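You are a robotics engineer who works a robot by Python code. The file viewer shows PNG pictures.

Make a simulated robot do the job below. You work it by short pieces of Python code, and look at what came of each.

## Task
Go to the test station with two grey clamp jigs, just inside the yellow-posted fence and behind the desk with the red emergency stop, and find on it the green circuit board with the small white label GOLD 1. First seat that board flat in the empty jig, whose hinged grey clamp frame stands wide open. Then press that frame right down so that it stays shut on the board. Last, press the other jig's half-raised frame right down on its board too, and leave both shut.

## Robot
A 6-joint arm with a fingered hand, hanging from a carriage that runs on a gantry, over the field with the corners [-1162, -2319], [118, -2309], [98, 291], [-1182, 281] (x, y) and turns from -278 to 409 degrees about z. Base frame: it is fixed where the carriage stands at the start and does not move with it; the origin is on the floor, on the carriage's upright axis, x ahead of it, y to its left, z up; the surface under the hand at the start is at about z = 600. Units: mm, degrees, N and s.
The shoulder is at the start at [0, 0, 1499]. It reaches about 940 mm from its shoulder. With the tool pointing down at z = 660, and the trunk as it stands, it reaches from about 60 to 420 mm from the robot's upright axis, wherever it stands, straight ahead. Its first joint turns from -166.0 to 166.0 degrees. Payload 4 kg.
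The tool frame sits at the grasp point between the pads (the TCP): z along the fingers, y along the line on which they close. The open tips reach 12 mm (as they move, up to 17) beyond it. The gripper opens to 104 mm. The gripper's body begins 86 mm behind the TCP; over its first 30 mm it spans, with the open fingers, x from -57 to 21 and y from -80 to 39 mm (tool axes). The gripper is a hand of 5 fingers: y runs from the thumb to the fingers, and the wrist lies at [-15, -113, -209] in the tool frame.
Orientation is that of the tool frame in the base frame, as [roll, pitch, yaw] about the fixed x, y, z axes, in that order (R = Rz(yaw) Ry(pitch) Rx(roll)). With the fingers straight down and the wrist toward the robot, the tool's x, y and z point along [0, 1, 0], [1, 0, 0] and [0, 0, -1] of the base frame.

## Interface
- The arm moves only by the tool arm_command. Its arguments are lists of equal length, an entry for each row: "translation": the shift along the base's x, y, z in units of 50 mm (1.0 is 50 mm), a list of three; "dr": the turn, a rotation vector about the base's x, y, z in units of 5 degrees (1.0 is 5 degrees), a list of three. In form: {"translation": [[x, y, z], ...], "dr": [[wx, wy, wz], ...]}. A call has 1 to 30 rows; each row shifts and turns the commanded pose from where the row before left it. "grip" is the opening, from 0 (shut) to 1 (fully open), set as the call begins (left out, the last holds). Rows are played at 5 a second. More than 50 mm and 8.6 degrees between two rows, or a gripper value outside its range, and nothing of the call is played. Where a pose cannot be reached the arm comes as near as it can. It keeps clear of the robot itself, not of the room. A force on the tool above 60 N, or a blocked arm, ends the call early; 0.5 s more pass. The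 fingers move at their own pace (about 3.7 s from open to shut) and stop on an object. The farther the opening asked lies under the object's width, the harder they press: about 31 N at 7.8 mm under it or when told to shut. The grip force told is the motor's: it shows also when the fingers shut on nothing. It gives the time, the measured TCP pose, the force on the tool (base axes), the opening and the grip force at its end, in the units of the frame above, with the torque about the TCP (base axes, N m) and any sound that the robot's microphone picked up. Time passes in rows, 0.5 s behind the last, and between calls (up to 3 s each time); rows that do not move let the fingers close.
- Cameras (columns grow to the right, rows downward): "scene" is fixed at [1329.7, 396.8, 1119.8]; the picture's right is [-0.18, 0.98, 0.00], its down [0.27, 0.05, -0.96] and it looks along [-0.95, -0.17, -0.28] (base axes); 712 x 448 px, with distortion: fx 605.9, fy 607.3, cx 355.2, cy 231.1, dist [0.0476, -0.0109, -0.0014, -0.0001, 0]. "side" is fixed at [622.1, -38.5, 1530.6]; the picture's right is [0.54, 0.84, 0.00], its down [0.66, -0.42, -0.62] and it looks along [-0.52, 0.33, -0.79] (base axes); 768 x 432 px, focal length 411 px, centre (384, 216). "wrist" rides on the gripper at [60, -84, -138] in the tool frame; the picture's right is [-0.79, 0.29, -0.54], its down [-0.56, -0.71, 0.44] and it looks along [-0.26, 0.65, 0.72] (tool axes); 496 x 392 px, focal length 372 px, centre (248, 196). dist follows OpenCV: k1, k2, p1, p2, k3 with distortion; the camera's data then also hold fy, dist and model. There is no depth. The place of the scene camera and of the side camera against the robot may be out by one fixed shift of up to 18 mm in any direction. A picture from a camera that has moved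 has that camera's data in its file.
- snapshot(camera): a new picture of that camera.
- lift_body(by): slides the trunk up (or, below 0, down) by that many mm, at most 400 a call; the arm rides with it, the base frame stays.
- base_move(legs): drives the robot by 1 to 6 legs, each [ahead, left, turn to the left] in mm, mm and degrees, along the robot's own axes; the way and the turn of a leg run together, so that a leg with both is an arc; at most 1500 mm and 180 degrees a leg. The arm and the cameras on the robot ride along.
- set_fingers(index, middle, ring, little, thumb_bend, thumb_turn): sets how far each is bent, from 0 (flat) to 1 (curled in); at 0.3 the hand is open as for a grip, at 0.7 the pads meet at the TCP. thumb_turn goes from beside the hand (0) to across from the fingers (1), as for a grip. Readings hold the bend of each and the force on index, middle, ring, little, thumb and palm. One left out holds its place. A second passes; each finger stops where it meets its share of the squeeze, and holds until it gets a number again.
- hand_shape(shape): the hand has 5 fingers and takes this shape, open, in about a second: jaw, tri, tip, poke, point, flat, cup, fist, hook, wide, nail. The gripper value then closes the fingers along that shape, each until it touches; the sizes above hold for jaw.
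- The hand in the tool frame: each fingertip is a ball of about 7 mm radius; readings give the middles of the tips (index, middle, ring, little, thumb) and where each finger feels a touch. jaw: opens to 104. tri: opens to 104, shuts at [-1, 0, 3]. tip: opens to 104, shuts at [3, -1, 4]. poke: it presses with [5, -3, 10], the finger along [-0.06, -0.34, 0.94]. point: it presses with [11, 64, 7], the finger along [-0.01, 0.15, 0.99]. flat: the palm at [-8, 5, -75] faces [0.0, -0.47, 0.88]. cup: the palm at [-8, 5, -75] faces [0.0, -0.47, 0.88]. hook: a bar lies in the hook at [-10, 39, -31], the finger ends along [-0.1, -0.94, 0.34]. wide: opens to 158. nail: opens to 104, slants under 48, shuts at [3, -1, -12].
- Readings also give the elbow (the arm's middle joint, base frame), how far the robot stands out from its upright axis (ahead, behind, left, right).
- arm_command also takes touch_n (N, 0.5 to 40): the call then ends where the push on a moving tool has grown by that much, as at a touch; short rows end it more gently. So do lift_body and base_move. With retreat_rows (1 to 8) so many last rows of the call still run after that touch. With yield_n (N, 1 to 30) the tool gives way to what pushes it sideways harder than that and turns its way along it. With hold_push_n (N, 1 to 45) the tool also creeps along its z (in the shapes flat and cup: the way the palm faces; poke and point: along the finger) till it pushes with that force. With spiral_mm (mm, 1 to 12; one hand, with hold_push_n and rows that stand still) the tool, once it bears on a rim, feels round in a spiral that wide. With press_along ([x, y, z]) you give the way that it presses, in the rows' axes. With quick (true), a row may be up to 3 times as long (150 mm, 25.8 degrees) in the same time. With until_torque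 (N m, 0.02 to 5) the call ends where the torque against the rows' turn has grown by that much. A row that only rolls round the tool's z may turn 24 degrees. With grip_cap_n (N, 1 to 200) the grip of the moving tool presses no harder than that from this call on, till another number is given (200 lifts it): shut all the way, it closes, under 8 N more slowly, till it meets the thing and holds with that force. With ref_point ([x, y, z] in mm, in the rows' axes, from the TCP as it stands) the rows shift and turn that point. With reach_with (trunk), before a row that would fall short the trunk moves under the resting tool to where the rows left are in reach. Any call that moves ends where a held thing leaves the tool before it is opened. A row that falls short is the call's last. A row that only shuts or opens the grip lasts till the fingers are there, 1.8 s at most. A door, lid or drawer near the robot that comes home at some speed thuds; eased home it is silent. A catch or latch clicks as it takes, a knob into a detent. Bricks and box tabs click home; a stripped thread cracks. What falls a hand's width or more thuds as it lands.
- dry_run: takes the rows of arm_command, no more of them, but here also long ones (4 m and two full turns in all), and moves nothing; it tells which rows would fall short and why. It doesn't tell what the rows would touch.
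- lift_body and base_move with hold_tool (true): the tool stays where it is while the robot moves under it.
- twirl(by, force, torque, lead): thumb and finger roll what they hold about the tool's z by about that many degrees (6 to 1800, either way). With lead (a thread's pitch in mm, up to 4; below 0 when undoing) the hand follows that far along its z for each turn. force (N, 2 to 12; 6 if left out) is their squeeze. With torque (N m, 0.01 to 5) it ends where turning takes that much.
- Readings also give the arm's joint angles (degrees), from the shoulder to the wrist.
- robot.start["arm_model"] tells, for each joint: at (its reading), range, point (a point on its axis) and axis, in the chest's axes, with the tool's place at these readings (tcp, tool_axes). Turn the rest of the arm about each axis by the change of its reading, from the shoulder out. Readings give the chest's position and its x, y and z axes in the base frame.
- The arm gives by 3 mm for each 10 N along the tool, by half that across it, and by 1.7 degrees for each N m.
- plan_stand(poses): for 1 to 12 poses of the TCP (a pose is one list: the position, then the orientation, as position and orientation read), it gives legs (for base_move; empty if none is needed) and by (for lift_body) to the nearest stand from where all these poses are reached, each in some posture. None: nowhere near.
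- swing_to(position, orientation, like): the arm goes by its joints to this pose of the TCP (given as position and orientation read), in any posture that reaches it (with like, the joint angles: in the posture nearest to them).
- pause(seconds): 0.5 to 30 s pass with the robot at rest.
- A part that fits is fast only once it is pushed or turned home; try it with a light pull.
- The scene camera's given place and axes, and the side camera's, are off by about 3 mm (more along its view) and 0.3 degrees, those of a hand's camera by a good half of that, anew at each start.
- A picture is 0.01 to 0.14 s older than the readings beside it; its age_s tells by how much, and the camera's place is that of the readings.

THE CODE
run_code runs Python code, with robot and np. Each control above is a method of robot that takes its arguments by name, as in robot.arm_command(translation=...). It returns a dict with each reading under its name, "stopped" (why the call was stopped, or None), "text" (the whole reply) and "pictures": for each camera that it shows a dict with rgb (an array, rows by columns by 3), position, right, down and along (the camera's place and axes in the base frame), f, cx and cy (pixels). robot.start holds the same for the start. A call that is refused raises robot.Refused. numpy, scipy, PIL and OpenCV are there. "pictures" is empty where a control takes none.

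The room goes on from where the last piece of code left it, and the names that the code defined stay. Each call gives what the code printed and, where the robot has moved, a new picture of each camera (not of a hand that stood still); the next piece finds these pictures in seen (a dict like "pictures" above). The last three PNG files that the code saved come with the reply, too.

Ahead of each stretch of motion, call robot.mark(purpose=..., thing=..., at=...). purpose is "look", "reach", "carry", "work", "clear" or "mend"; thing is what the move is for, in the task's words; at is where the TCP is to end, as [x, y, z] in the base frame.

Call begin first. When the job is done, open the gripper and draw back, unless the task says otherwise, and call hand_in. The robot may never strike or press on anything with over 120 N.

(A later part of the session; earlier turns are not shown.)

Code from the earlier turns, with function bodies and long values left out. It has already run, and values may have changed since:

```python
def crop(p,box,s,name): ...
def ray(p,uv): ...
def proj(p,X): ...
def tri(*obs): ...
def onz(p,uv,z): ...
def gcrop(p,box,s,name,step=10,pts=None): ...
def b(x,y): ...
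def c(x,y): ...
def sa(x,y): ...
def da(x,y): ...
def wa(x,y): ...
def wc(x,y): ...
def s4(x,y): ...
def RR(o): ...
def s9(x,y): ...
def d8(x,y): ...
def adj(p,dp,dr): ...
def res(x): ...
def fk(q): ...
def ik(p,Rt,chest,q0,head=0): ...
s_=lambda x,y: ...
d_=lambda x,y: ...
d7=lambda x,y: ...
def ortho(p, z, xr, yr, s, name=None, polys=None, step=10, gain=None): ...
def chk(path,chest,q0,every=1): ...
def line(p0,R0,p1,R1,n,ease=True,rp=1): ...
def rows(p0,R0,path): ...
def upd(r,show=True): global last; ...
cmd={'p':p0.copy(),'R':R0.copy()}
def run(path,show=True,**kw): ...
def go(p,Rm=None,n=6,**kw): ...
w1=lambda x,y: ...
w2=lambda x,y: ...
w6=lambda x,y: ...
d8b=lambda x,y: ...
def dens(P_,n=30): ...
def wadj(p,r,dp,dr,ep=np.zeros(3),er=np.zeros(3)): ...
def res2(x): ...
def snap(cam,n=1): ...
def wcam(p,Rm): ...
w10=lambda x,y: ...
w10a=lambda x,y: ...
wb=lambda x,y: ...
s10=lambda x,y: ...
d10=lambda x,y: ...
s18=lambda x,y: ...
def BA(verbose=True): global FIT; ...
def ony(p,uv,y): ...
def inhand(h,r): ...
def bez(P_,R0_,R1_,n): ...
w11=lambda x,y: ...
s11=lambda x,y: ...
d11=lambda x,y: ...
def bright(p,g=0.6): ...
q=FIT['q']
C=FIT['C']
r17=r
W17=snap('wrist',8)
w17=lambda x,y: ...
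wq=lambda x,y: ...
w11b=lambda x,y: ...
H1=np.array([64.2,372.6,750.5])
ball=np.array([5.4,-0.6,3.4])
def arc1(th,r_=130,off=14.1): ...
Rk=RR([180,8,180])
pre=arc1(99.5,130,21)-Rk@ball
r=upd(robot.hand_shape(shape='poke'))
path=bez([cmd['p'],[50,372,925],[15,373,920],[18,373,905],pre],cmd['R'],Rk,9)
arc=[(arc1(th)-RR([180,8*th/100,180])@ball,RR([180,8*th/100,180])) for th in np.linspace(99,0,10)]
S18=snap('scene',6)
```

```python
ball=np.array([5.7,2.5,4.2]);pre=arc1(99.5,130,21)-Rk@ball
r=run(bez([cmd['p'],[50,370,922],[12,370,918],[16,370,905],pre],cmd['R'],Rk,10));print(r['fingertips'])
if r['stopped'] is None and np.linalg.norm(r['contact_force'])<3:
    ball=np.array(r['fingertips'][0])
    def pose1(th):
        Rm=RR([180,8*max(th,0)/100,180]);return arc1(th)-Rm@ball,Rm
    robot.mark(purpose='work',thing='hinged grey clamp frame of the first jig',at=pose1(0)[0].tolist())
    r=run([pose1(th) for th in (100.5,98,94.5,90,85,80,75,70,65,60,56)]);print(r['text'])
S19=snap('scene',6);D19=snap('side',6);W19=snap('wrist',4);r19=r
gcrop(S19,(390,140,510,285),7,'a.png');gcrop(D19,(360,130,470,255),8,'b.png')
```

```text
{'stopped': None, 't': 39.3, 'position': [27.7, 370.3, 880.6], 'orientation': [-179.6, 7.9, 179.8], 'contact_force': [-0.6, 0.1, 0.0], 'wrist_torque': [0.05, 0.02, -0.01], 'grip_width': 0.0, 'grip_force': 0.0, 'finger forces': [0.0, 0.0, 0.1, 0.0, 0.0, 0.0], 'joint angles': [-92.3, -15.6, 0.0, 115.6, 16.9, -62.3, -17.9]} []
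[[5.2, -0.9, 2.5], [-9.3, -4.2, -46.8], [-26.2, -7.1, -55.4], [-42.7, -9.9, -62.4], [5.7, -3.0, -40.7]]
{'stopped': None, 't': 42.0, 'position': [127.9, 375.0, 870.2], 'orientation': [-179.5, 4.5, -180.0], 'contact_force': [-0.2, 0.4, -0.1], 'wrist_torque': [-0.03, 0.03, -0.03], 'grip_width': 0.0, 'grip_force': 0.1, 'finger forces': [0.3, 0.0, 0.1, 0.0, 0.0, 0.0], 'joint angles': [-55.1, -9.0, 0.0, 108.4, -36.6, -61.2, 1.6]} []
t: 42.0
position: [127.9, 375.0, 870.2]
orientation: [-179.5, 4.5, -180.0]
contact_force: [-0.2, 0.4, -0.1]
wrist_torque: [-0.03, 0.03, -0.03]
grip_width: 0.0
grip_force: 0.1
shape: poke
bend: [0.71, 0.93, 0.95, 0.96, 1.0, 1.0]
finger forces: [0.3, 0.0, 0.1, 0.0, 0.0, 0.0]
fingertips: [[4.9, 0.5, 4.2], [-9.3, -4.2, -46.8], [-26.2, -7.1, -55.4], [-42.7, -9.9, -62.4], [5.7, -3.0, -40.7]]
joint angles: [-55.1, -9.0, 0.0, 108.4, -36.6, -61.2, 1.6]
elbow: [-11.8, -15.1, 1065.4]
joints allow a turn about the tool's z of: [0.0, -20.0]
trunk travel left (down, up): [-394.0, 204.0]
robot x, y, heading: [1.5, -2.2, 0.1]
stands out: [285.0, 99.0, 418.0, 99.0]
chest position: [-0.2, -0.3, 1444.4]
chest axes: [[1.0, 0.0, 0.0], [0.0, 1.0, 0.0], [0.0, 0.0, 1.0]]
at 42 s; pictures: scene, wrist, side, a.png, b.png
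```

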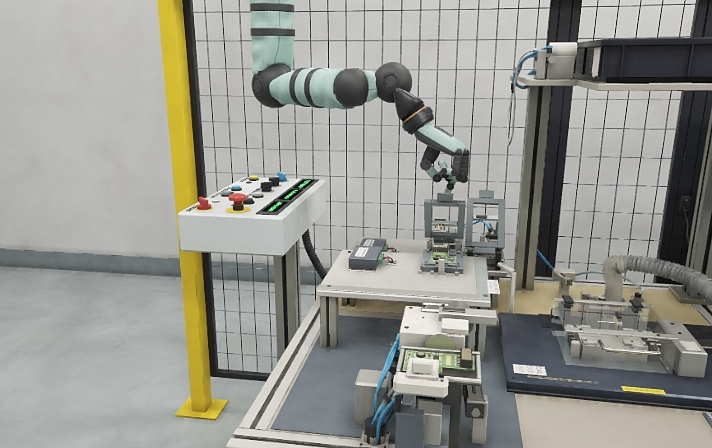

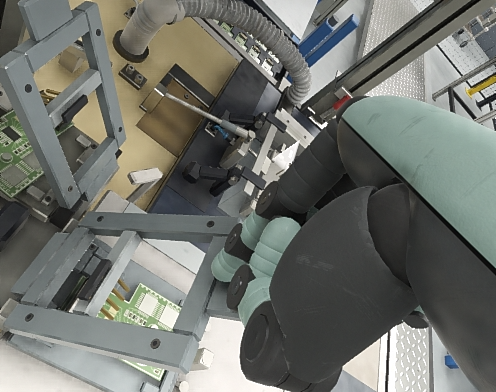

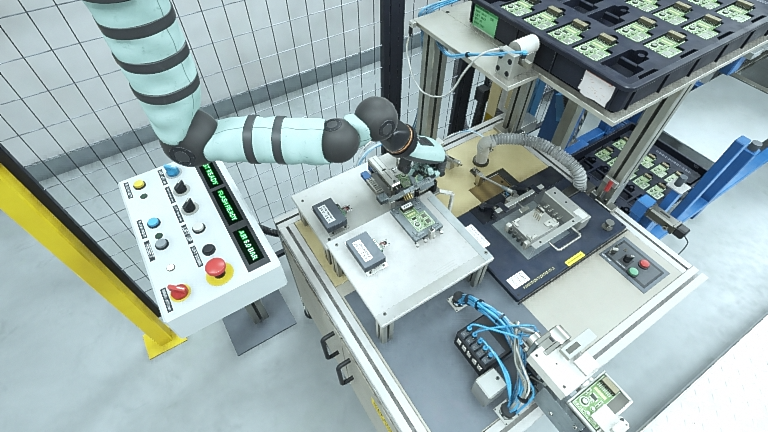

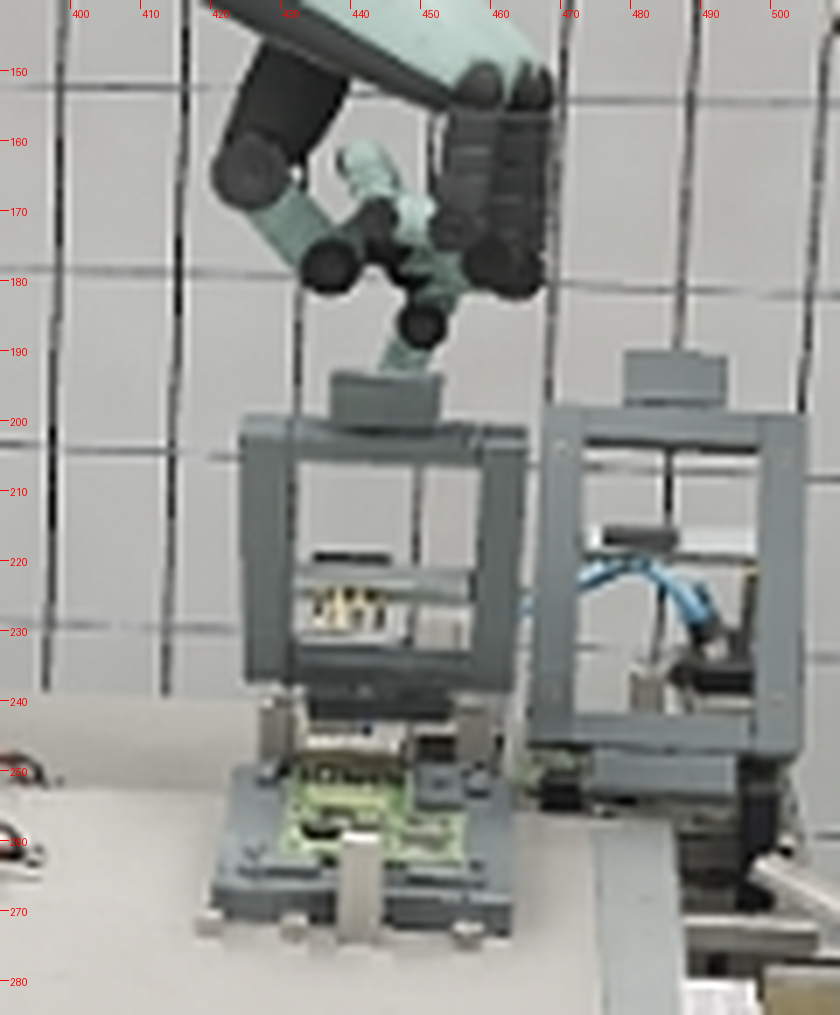

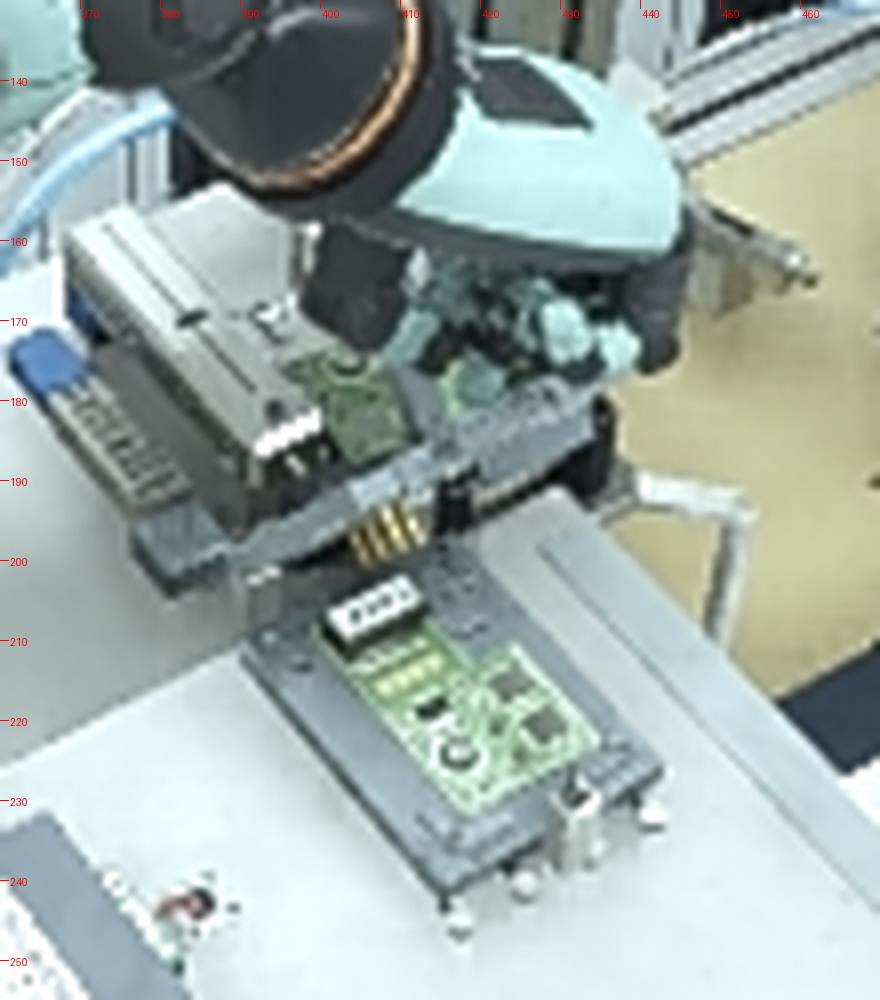

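```python
def pose1(th,r_=128):
    Rm=RR([180,8*max(th,0)/100,180]);return arc1(th,r_)-Rm@ball,Rm
r=run([pose1(th) for th in (53,48,43,38,33,28,23,19,15,12)])
if r['stopped'] is None and np.linalg.norm(r['contact_force'])<5:
    r=run([pose1(th) for th in (10,8,6.5,5,4,3,2.2,1.4,0.7,0,-0.7,-1.4,-2.1,-2.8)],touch_n=8);print(r['text'])
S20=snap('scene',8);D20=snap('side',8);W20=snap('wrist',6);r20=r
gcrop(S20,(405,200,485,285),12,'a.png');gcrop(D20,(380,180,460,255),12,'b.png');gcrop(W20,(0,100,330,392),3.4,'c.png')
```

```text
{'stopped': None, 't': 44.4, 'position': [190.8, 377.1, 793.7], 'orientation': [-179.8, 1.1, -180.0], 'contact_force': [0.4, -0.2, 0.2], 'wrist_torque': [-0.02, 0.0, -0.01], 'grip_width': 0.0, 'grip_force': 0.0, 'finger forces': [0.0, 0.0, 0.0, 0.0, 0.0, 0.1], 'joint angles': [-43.7, -1.6, 0.0, 86.8, -40.7, -49.6, -7.2]} []
{'stopped': "stopped in row 13: the force on the tool changed by as much as was asked; the commanded pose now lies on the row's line, as far along as the tool got", 't': 47.4, 'position': [198.0, 376.2, 768.5], 'orientation': [-179.7, 0.1, -180.0], 'contact_force': [-0.3, -0.8, 1.0], 'wrist_torque': [-0.02, -0.01, 0.0], 'grip_width': 0.0, 'grip_force': 0.0, 'finger forces': [1.6, 0.0, 0.0, 0.1, 0.1, 0.1], 'joint angles': [-42.9, 0.3, 0.0, 79.9, -39.1, -46.2, -10.6]} ['heard: click']
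t: 47.4
position: [198.0, 376.2, 768.5]
orientation: [-179.7, 0.1, -180.0]
contact_force: [-0.3, -0.8, 1.0]
wrist_torque: [-0.02, -0.01, 0.0]
grip_width: 0.0
grip_force: 0.0
shape: poke
bend: [0.71, 0.93, 0.95, 0.96, 1.0, 1.0]
finger forces: [1.6, 0.0, 0.0, 0.1, 0.1, 0.1]
fingertips: [[5.2, -0.8, 3.9], [-9.3, -4.2, -46.8], [-26.2, -7.1, -55.4], [-42.7, -9.9, -62.4], [5.7, -3.0, -40.7]]
touch: [[10.0, 2.1, 10.2], -, -, -, -]
joint angles: [-42.9, 0.3, 0.0, 79.9, -39.1, -46.2, -10.6]
elbow: [27.9, 27.2, 1071.7]
joints allow a turn about the tool's z of: [140.0, -70.0]
trunk travel left (down, up): [-394.0, 204.0]
robot x, y, heading: [1.5, -2.2, 0.1]
stands out: [285.0, 100.0, 419.0, 100.0]
chest position: [-0.2, -0.3, 1444.4]
chest axes: [[1.0, 0.0, 0.0], [0.0, 1.0, 0.0], [0.0, 0.0, 1.0]]
heard: click
stopped in row 13: the force on the tool changed by as much as was asked; the commanded pose now lies on the row's line, as far along as the tool got
at 47 s; pictures: scene, wrist, side, a.png, b.png, c.png
```

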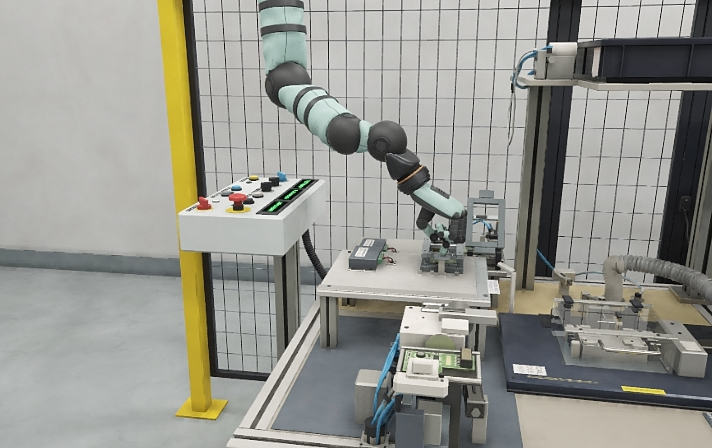

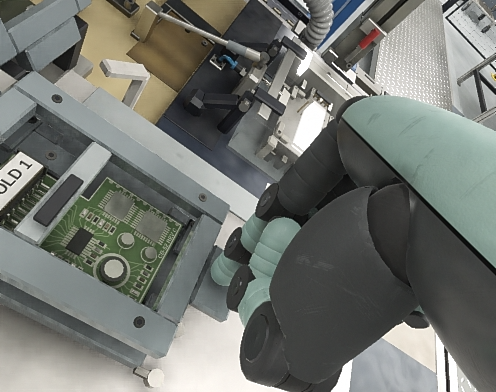

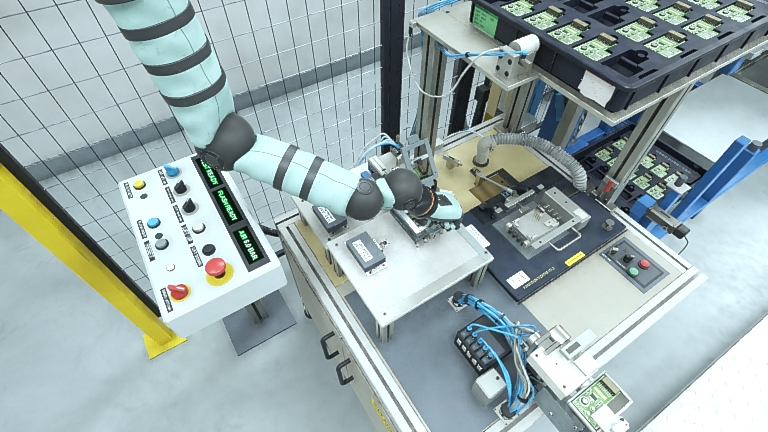

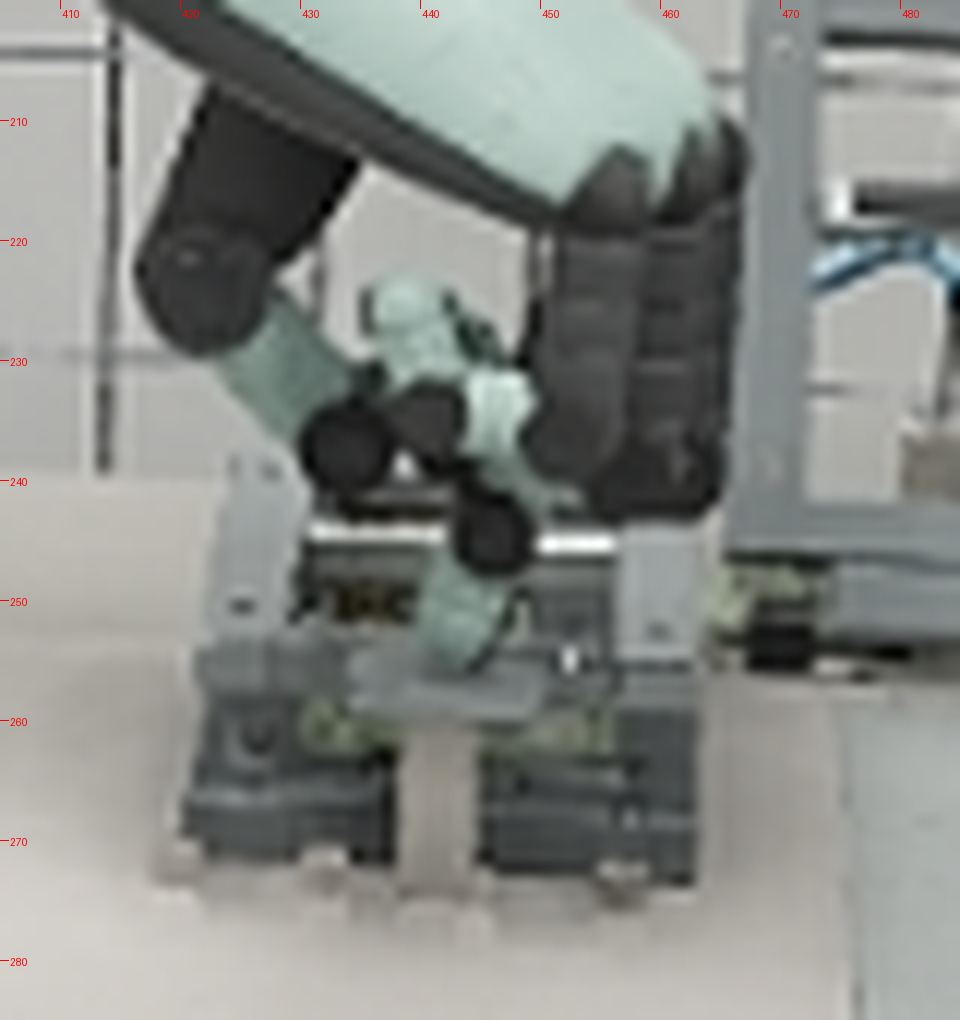

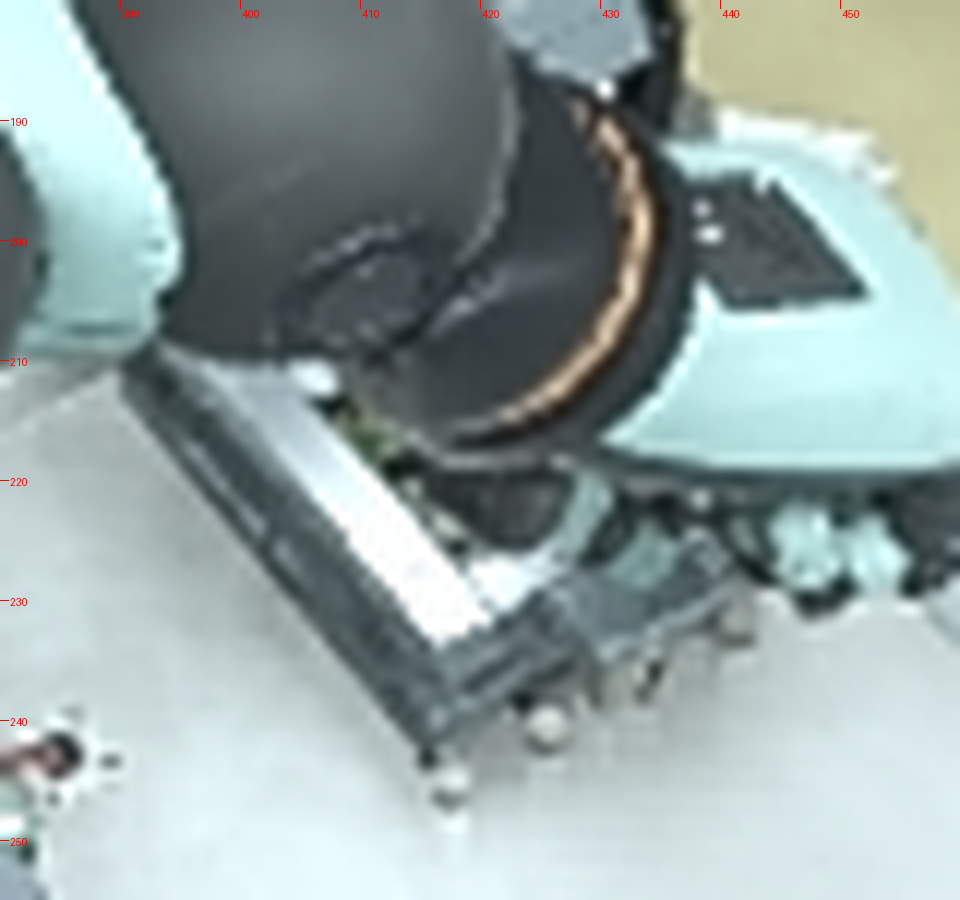

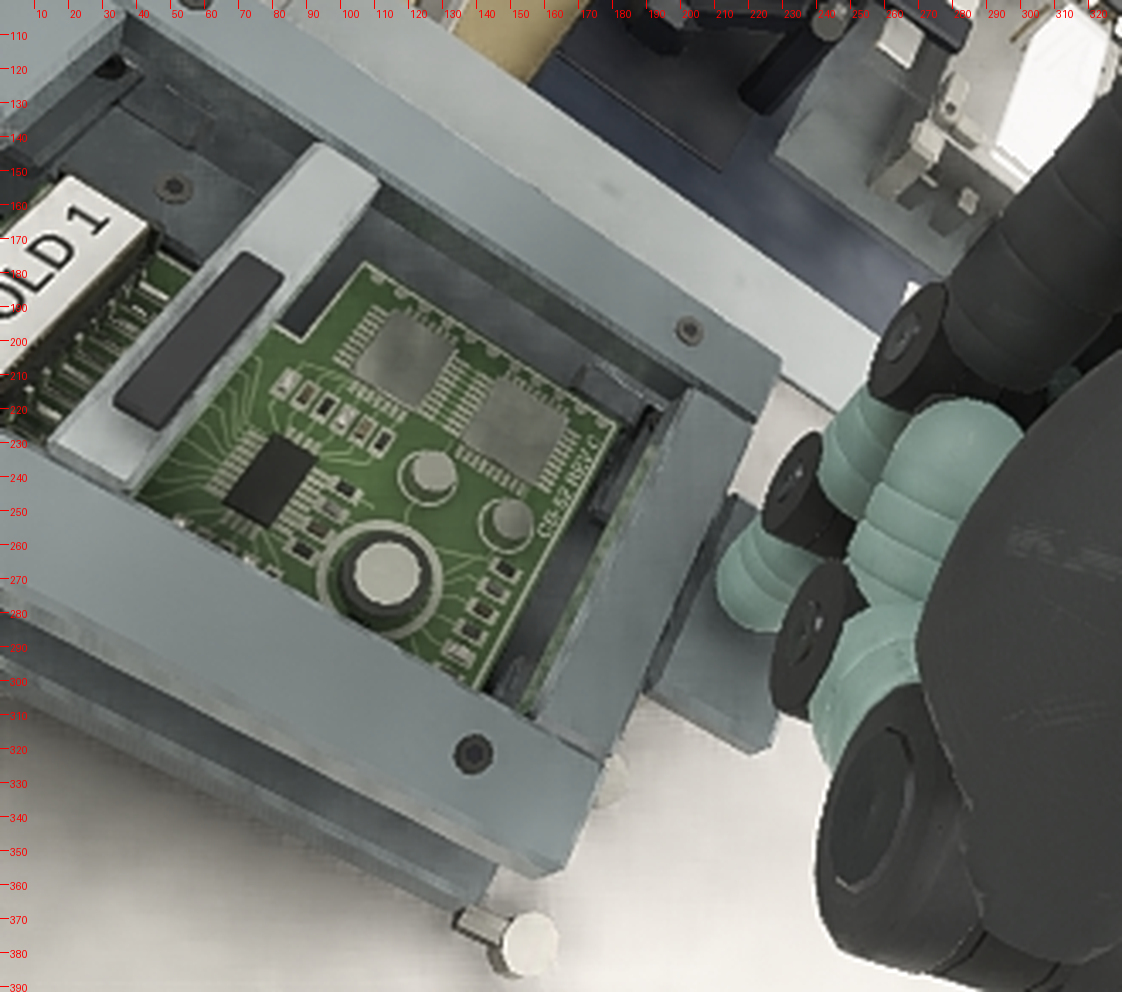

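```python
print('hose apex',tri((C['S'],b(680,500)),(C['D'],c(275,155))))
print('hose end',tri((C['S'],b(765,570)),(C['W17'],wq(40,300))))
print('box',tri((C['W17'],wq(238,308)),(C['S'],b(835,635))),onz(C['W17'],wq(238,308),724))
H2=np.array([51.5,459.3,724.7]);ball=np.array([5.2,-0.4,3.6])
def pose2(th,r_=126,off=14.1):
    t=np.radians(th);Rm=RR([180,-4-4*max(th,0)/56,180])
    return H2+np.array([-(r_*np.cos(t)-off*np.sin(t)),-1.5,r_*np.sin(t)+off*np.cos(t)])-Rm@ball,Rm
p2,R2=pose2(55.8,126,23)
path2=bez([cmd['p'],cmd['p']+[0,0,55],[80,450,885],p2],cmd['R'],R2,12)
arc2=[pose2(th) for th in (57,54,50,45,40,35,30,25,20,16,13,11)]
chk(path2+arc2+[pose2(0)],[0,0,1444],r20['joint angles'],2)
print(robot.dry_run(**rows(cmd['p'],cmd['R'],path2+arc2+[pose2(0)]))['text'])
```

```text
hose apex (array([-132.8,  451.7,  744.5]), [2.0, 2.0])
hose end (array([-109.8,  476. ,  733.8]), [0.4, 0.4])
box (array([-92.8, 495.9, 723. ]), [2.6, 2.6]) [-93.3 498.3 724. ]
[197. 377. 776.] [-42.   0.   0.  81. -41. -47.  -9.] err 0.0 elb [  29.   27. 1068.] w [204. 187. 995.] [213. 264. 986.] cam [138. 293. 915.]
[186. 383. 800.] [-43.   0.   0.  86. -45. -50.  -2.] err 0.0 elb [  28.   26. 1068.] w [ 204.  193. 1014.] [ 206.  271. 1010.] cam [129. 300. 940.]
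[153. 402. 830.] [-48.  -0.   0.  92. -47. -54.   7.] err 0.0 elb [  23.   26. 1068.] w [ 187.  211. 1037.] [ 179.  289. 1038.] cam [101. 318. 971.]
[103. 427. 852.] [-57.  -1.   0.  96. -44. -57.  14.] err 0.0 elb [  18.   28. 1068.] w [ 152.  237. 1054.] [ 136.  314. 1059.] cam [ 55. 343. 994.]
[ 52. 447. 857.] [-67.  -1.   0.  97. -36. -58.  17.] err 0.0 elb [  12.   29. 1068.] w [ 109.  258. 1057.] [  91.  334. 1064.] cam [   8.  363. 1001.]
[ 16. 457. 850.] [-74.  -1.   0.  96. -29. -56.  16.] err 0.0 elb [   8.   29. 1067.] w [  76.  267. 1050.] [  58.  343. 1055.] cam [-25. 373. 994.]
[  0. 458. 841.] [-77.  -1.   0.  94. -25. -55.  15.] err 0.0 elb [   6.   27. 1067.] w [  61.  268. 1042.] [  45.  345. 1046.] cam [-40. 374. 986.]
[-13. 458. 833.] [-81.  -2.   0.  94. -20. -54.  13.] err 0.0 elb [   4.   24. 1067.] w [  44.  268. 1037.] [  29.  345. 1039.] cam [-54. 374. 978.]
[-30. 458. 819.] [-85.  -2.   0.  91. -13. -52.  11.] err 0.0 elb [   2.   23. 1067.] w [  21.  267. 1026.] [  10.  345. 1025.] cam [-73. 374. 964.]
[-45. 458. 803.] [-89.  -2.   0.  88.  -8. -49.   9.] err 0.0 elb [   0.   24. 1067.] w [   2.  267. 1014.] [  -8.  345. 1009.] cam [-90. 374. 947.]
[-57. 458. 784.] [-93.  -1.   0.  84.  -4. -46.   8.] err 0.0 elb [  -1.   28. 1067.] w [ -13.  268. 1000.] [-22. 345. 991.] cam [-103.  374.  927.]
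[-63. 458. 770.] [-95.  -1.   0.  81.  -2. -43.   8.] err 0.0 elb [  -3.   32. 1068.] w [-21. 268. 990.] [-30. 345. 977.] cam [-111.  374.  913.]
[-69. 458. 742.] [-97.   1.   0.  74.   1. -38.   7.] err 0.0 elb [  -5.   43. 1069.] w [-32. 270. 970.] [-39. 345. 950.] cam [-119.  374.  884.]
every row is in reach
fingertips at the last pose, as now bent (base frame): [[-76.0, 457.0, 739.0], [-57.0, 454.0, 788.0], [-41.0, 451.0, 795.0], [-24.0, 448.0, 800.0], [-74.0, 455.0, 783.0]]
at 47 s; pictures: scene, wrist, side
```

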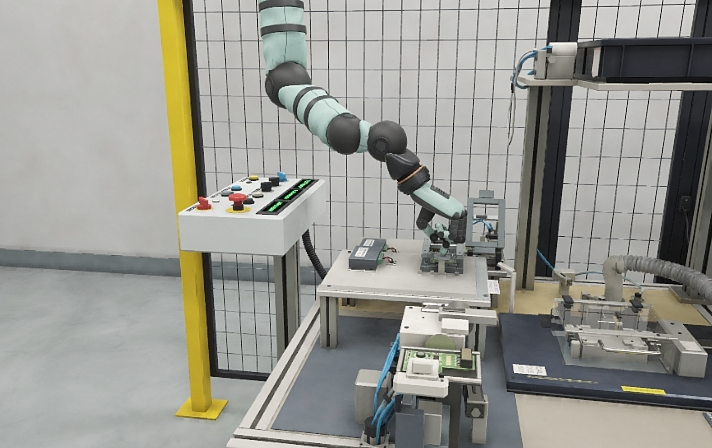

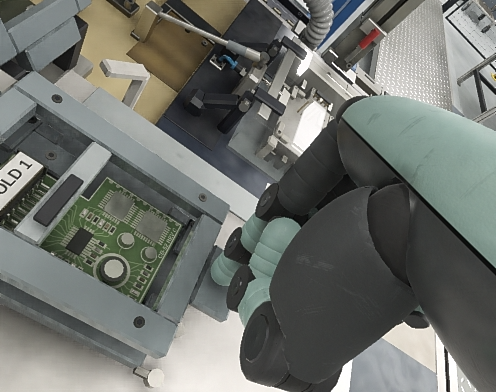

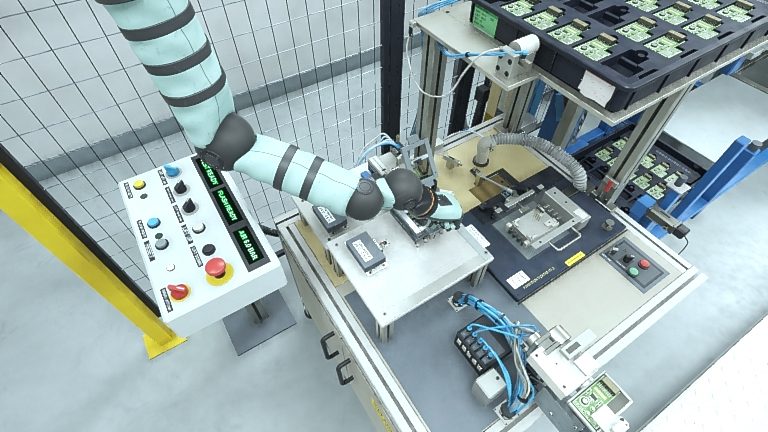

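```python
gcrop(S20,(480,30,570,170),7,'a.png');gcrop(D20,(395,10,515,115),8,'b.png')
```

```text
at 47 s; pictures: a.png, b.png
```

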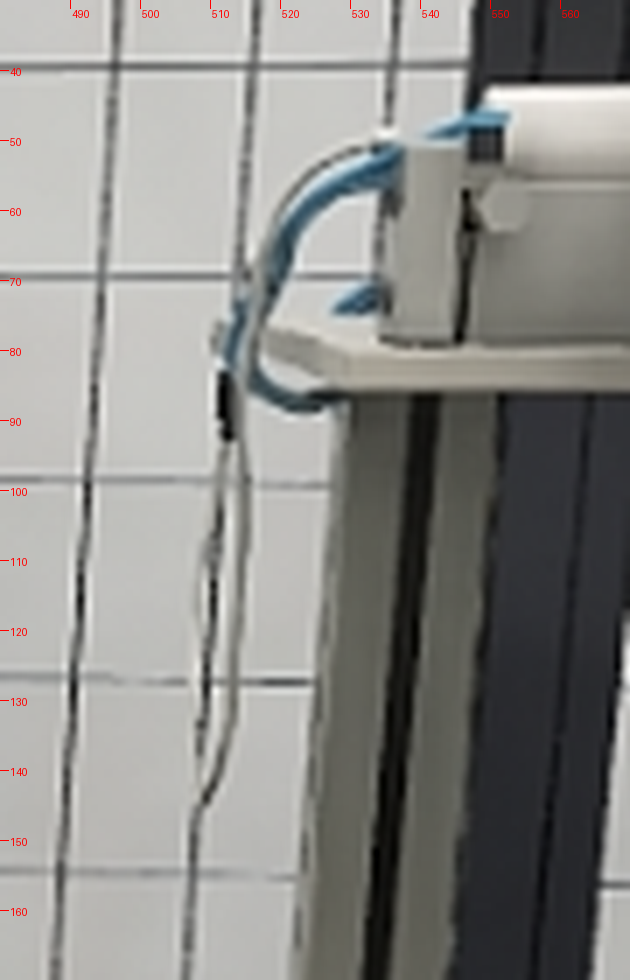

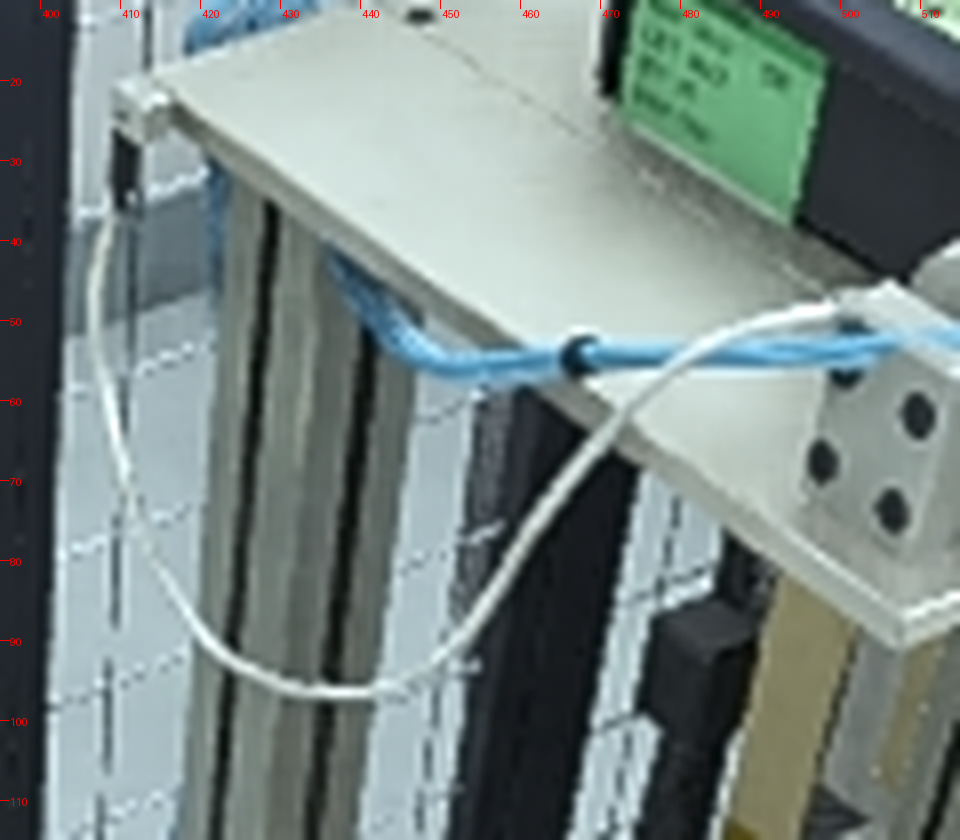

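```python
print(tri((C['S'],(480+203/7,30+805/7)),(C['D'],(395+225/8,10+660/8))))
cab=dens([ony(C['D'],(395+x_/8,10+y_/8),502) for x_,y_ in [(95,300),(125,490),(200,640),(330,695),(450,650),(540,510),(680,360)]],10)
print(cab[::10])
def pose2(th,r_=126,off=14.1):
    t=np.radians(th);Rm=RR([175,-4-4*max(th,0)/56,180])
    return H2+np.array([-(r_*np.cos(t)-off*np.sin(t)),-2.5,r_*np.sin(t)+off*np.cos(t)])-Rm@ball,Rm
p2,R2=pose2(55.8,126,23)
path2=bez([cmd['p'],cmd['p']+[0,0,55],[80,445,880],p2],cmd['R'],R2,12)
arc2=[pose2(th) for th in (57,54,50,45,40,35,30,25,20,16,13,11)]
back=np.array([[x_,y_,z_] for x_ in (-58,-30,0,23) for y_,z_ in [(41,-30),(41,-80),(15,-105),(-20,-128),(-45,-165)]])
dm=min(np.linalg.norm((back@Rm.T+p)[:,None]-cab[None],axis=2).min() for p,Rm in path2+arc2);print('clearance',dm,R2@[-15,-113,-209])
if dm>15:
    robot.mark(purpose='reach',thing="other jig's half-raised frame",at=p2.tolist())
    r=run(path2);r21=r
    _=snap('side',2);S21=snap('scene',8);D21=snap('side',8);W21=snap('wrist',6)
    gcrop(S21,(405,150,525,285),8,'a.png');gcrop(D21,(370,130,460,255),8,'b.png')
```

```text
(array([-45.8, 501.3, 941.4]), [0.1, 0.1])
[[-122.   502.  1019.6]
 [-101.9  502.   968. ]
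 [ -59.6  502.   939.9]
 [   2.8  502.   957.9]
 [  49.7  502.  1000.8]
 [  74.8  502.  1057. ]]
clearance 26.334607216629337 [  42.41 -130.79  194.35]
{'stopped': None, 't': 50.2, 'position': [3.0, 457.3, 844.7], 'orientation': [175.0, -8.1, -179.7], 'contact_force': [-0.3, 0.6, 0.4], 'wrist_torque': [0.01, 0.01, 0.04], 'grip_width': 0.0, 'grip_force': 0.1, 'finger forces': [0.1, 0.1, 0.0, 0.0, 0.0, 0.0], 'joint angles': [-76.2, -4.4, 0.0, 96.2, -23.9, -49.1, 13.2]} []
at 50 s; pictures: scene, wrist, side, a.png, b.png
```

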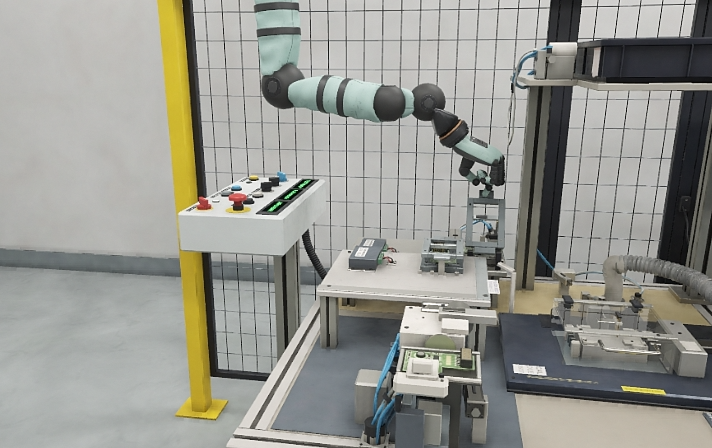

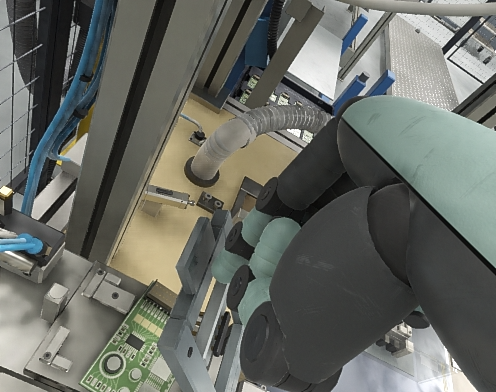

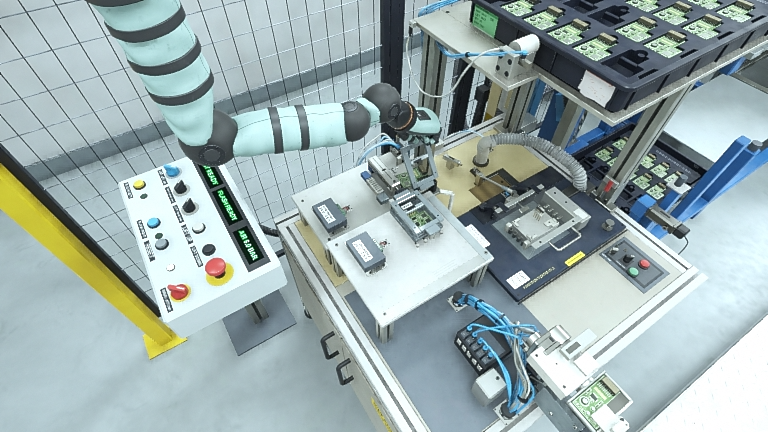

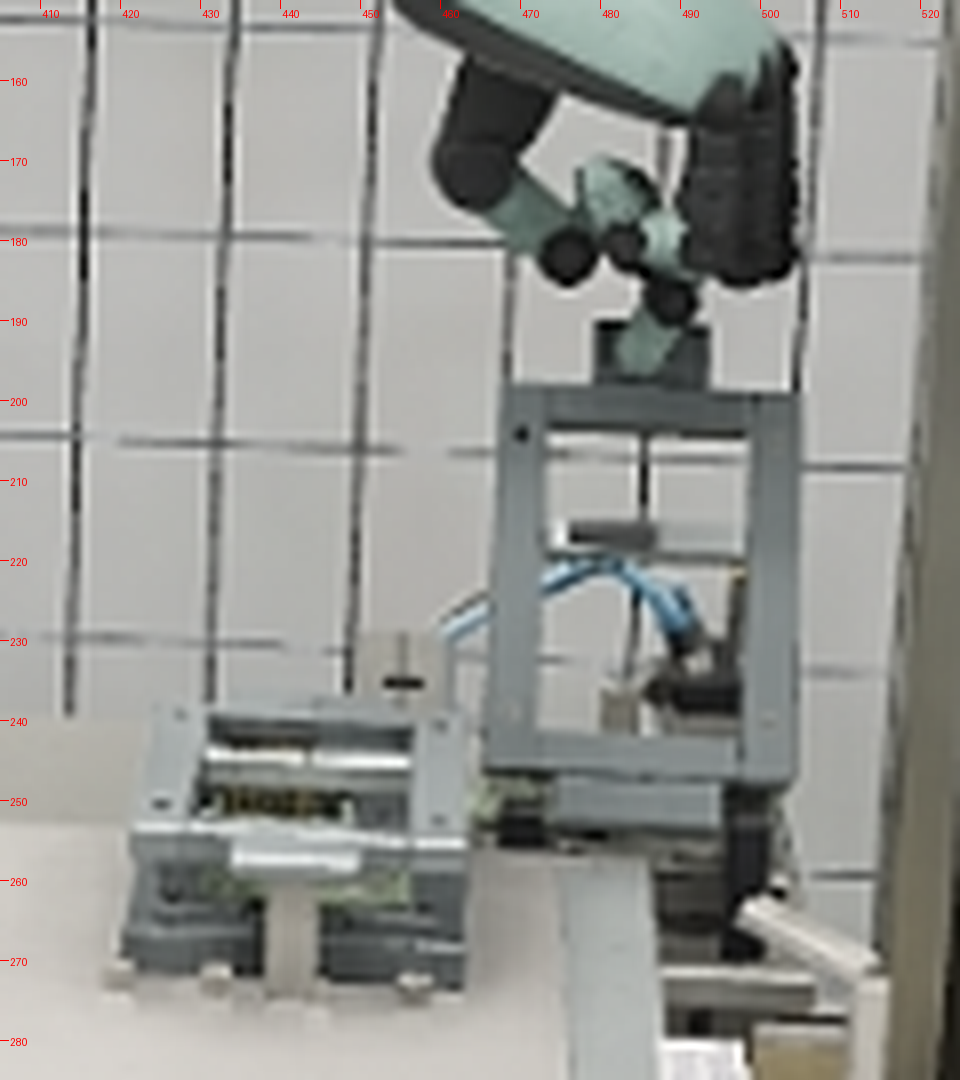

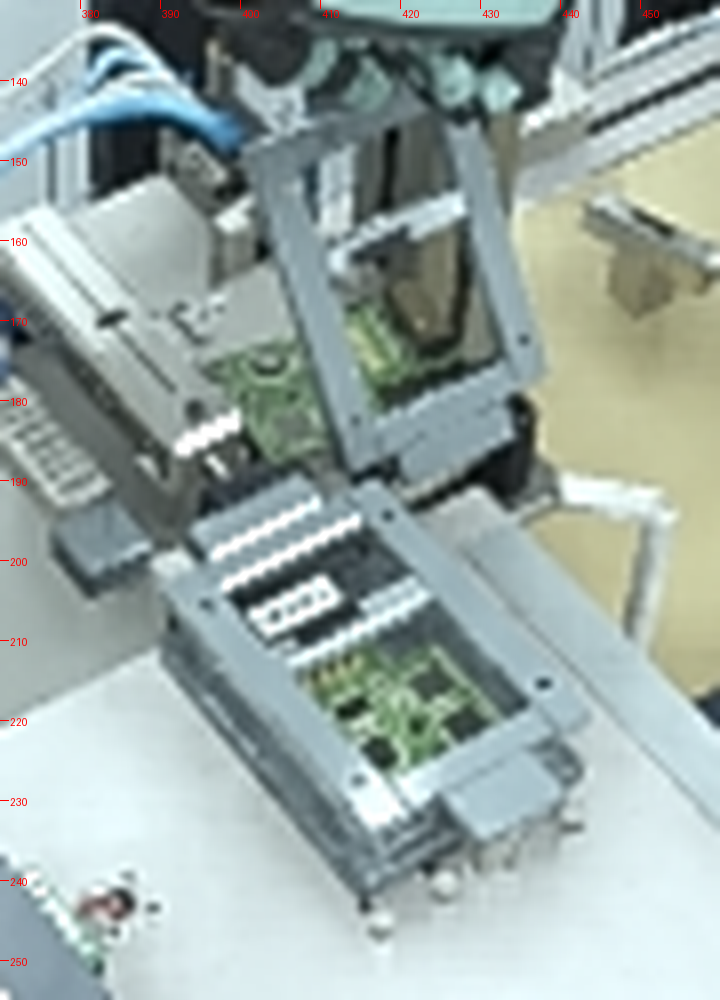

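```python
robot.mark(purpose='work',thing="other jig's half-raised frame",at=pose2(0)[0].tolist())
r=run(arc2)
if r['stopped'] is None and np.linalg.norm(r['contact_force'])<5:
    r=run([pose2(th) for th in (9.5,8,6.5,5,4,3,2.2,1.4,0.7,0,-0.7,-1.4,-2.1,-2.8,-3.4)],touch_n=8);print(r['text'])
S22=snap('scene',8);D22=snap('side',8);W22=snap('wrist',6);r22=r
gcrop(S22,(440,190,525,275),12,'a.png');gcrop(D22,(370,120,450,205),12,'b.png');gcrop(W22,(100,130,430,392),3.4,'c.png')
```

```text
{'stopped': None, 't': 52.9, 'position': [-65.9, 454.9, 764.7], 'orientation': [175.1, -5.1, 180.0], 'contact_force': [0.2, -0.4, -0.7], 'wrist_torque': [-0.01, 0.01, 0.02], 'grip_width': 0.0, 'grip_force': 0.1, 'finger forces': [0.0, 0.0, 0.0, 0.0, 0.1, 0.1], 'joint angles': [-96.0, -3.0, 0.0, 80.9, 0.2, -35.9, 7.7]} []
{'stopped': "stopped in row 12: the force on the tool changed by as much as was asked; the commanded pose now lies on the row's line, as far along as the tool got", 't': 55.8, 'position': [-70.1, 457.9, 746.3], 'orientation': [174.9, -4.1, 179.9], 'contact_force': [0.2, -0.7, 3.9], 'wrist_torque': [0.01, 0.01, 0.02], 'grip_width': 0.0, 'grip_force': 0.0, 'finger forces': [3.8, 0.0, 0.0, 0.0, 0.0, 0.0], 'joint angles': [-97.9, -1.6, 0.0, 75.8, 2.6, -31.9, 7.2]} ['heard: click']
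t: 55.8
position: [-70.1, 457.9, 746.3]
orientation: [174.9, -4.1, 179.9]
contact_force: [0.2, -0.7, 3.9]
wrist_torque: [0.01, 0.01, 0.02]
grip_width: 0.0
grip_force: 0.0
shape: poke
bend: [0.72, 0.93, 0.95, 0.96, 1.0, 1.0]
finger forces: [3.8, 0.0, 0.0, 0.0, 0.0, 0.0]
fingertips: [[4.5, -2.1, 3.0], [-9.3, -4.2, -46.8], [-26.2, -7.1, -55.4], [-42.7, -9.9, -62.4], [5.7, -3.0, -40.7]]
touch: [[1.9, 0.3, 10.0], -, -, -, -]
joint angles: [-97.9, -1.6, 0.0, 75.8, 2.6, -31.9, 7.2]
elbow: [-6.3, 26.0, 1071.4]
joints allow a turn about the tool's z of: [100.0, -80.0]
trunk travel left (down, up): [-394.0, 204.0]
robot x, y, heading: [1.5, -2.2, 0.1]
stands out: [285.0, 139.0, 497.0, 94.0]
chest position: [-0.2, -0.3, 1444.4]
chest axes: [[1.0, 0.0, 0.0], [0.0, 1.0, 0.0], [0.0, 0.0, 1.0]]
heard: click
stopped in row 12: the force on the tool changed by as much as was asked; the commanded pose now lies on the row's line, as far along as the tool got
at 56 s; pictures: scene, wrist, side, a.png, b.png, c.png
```

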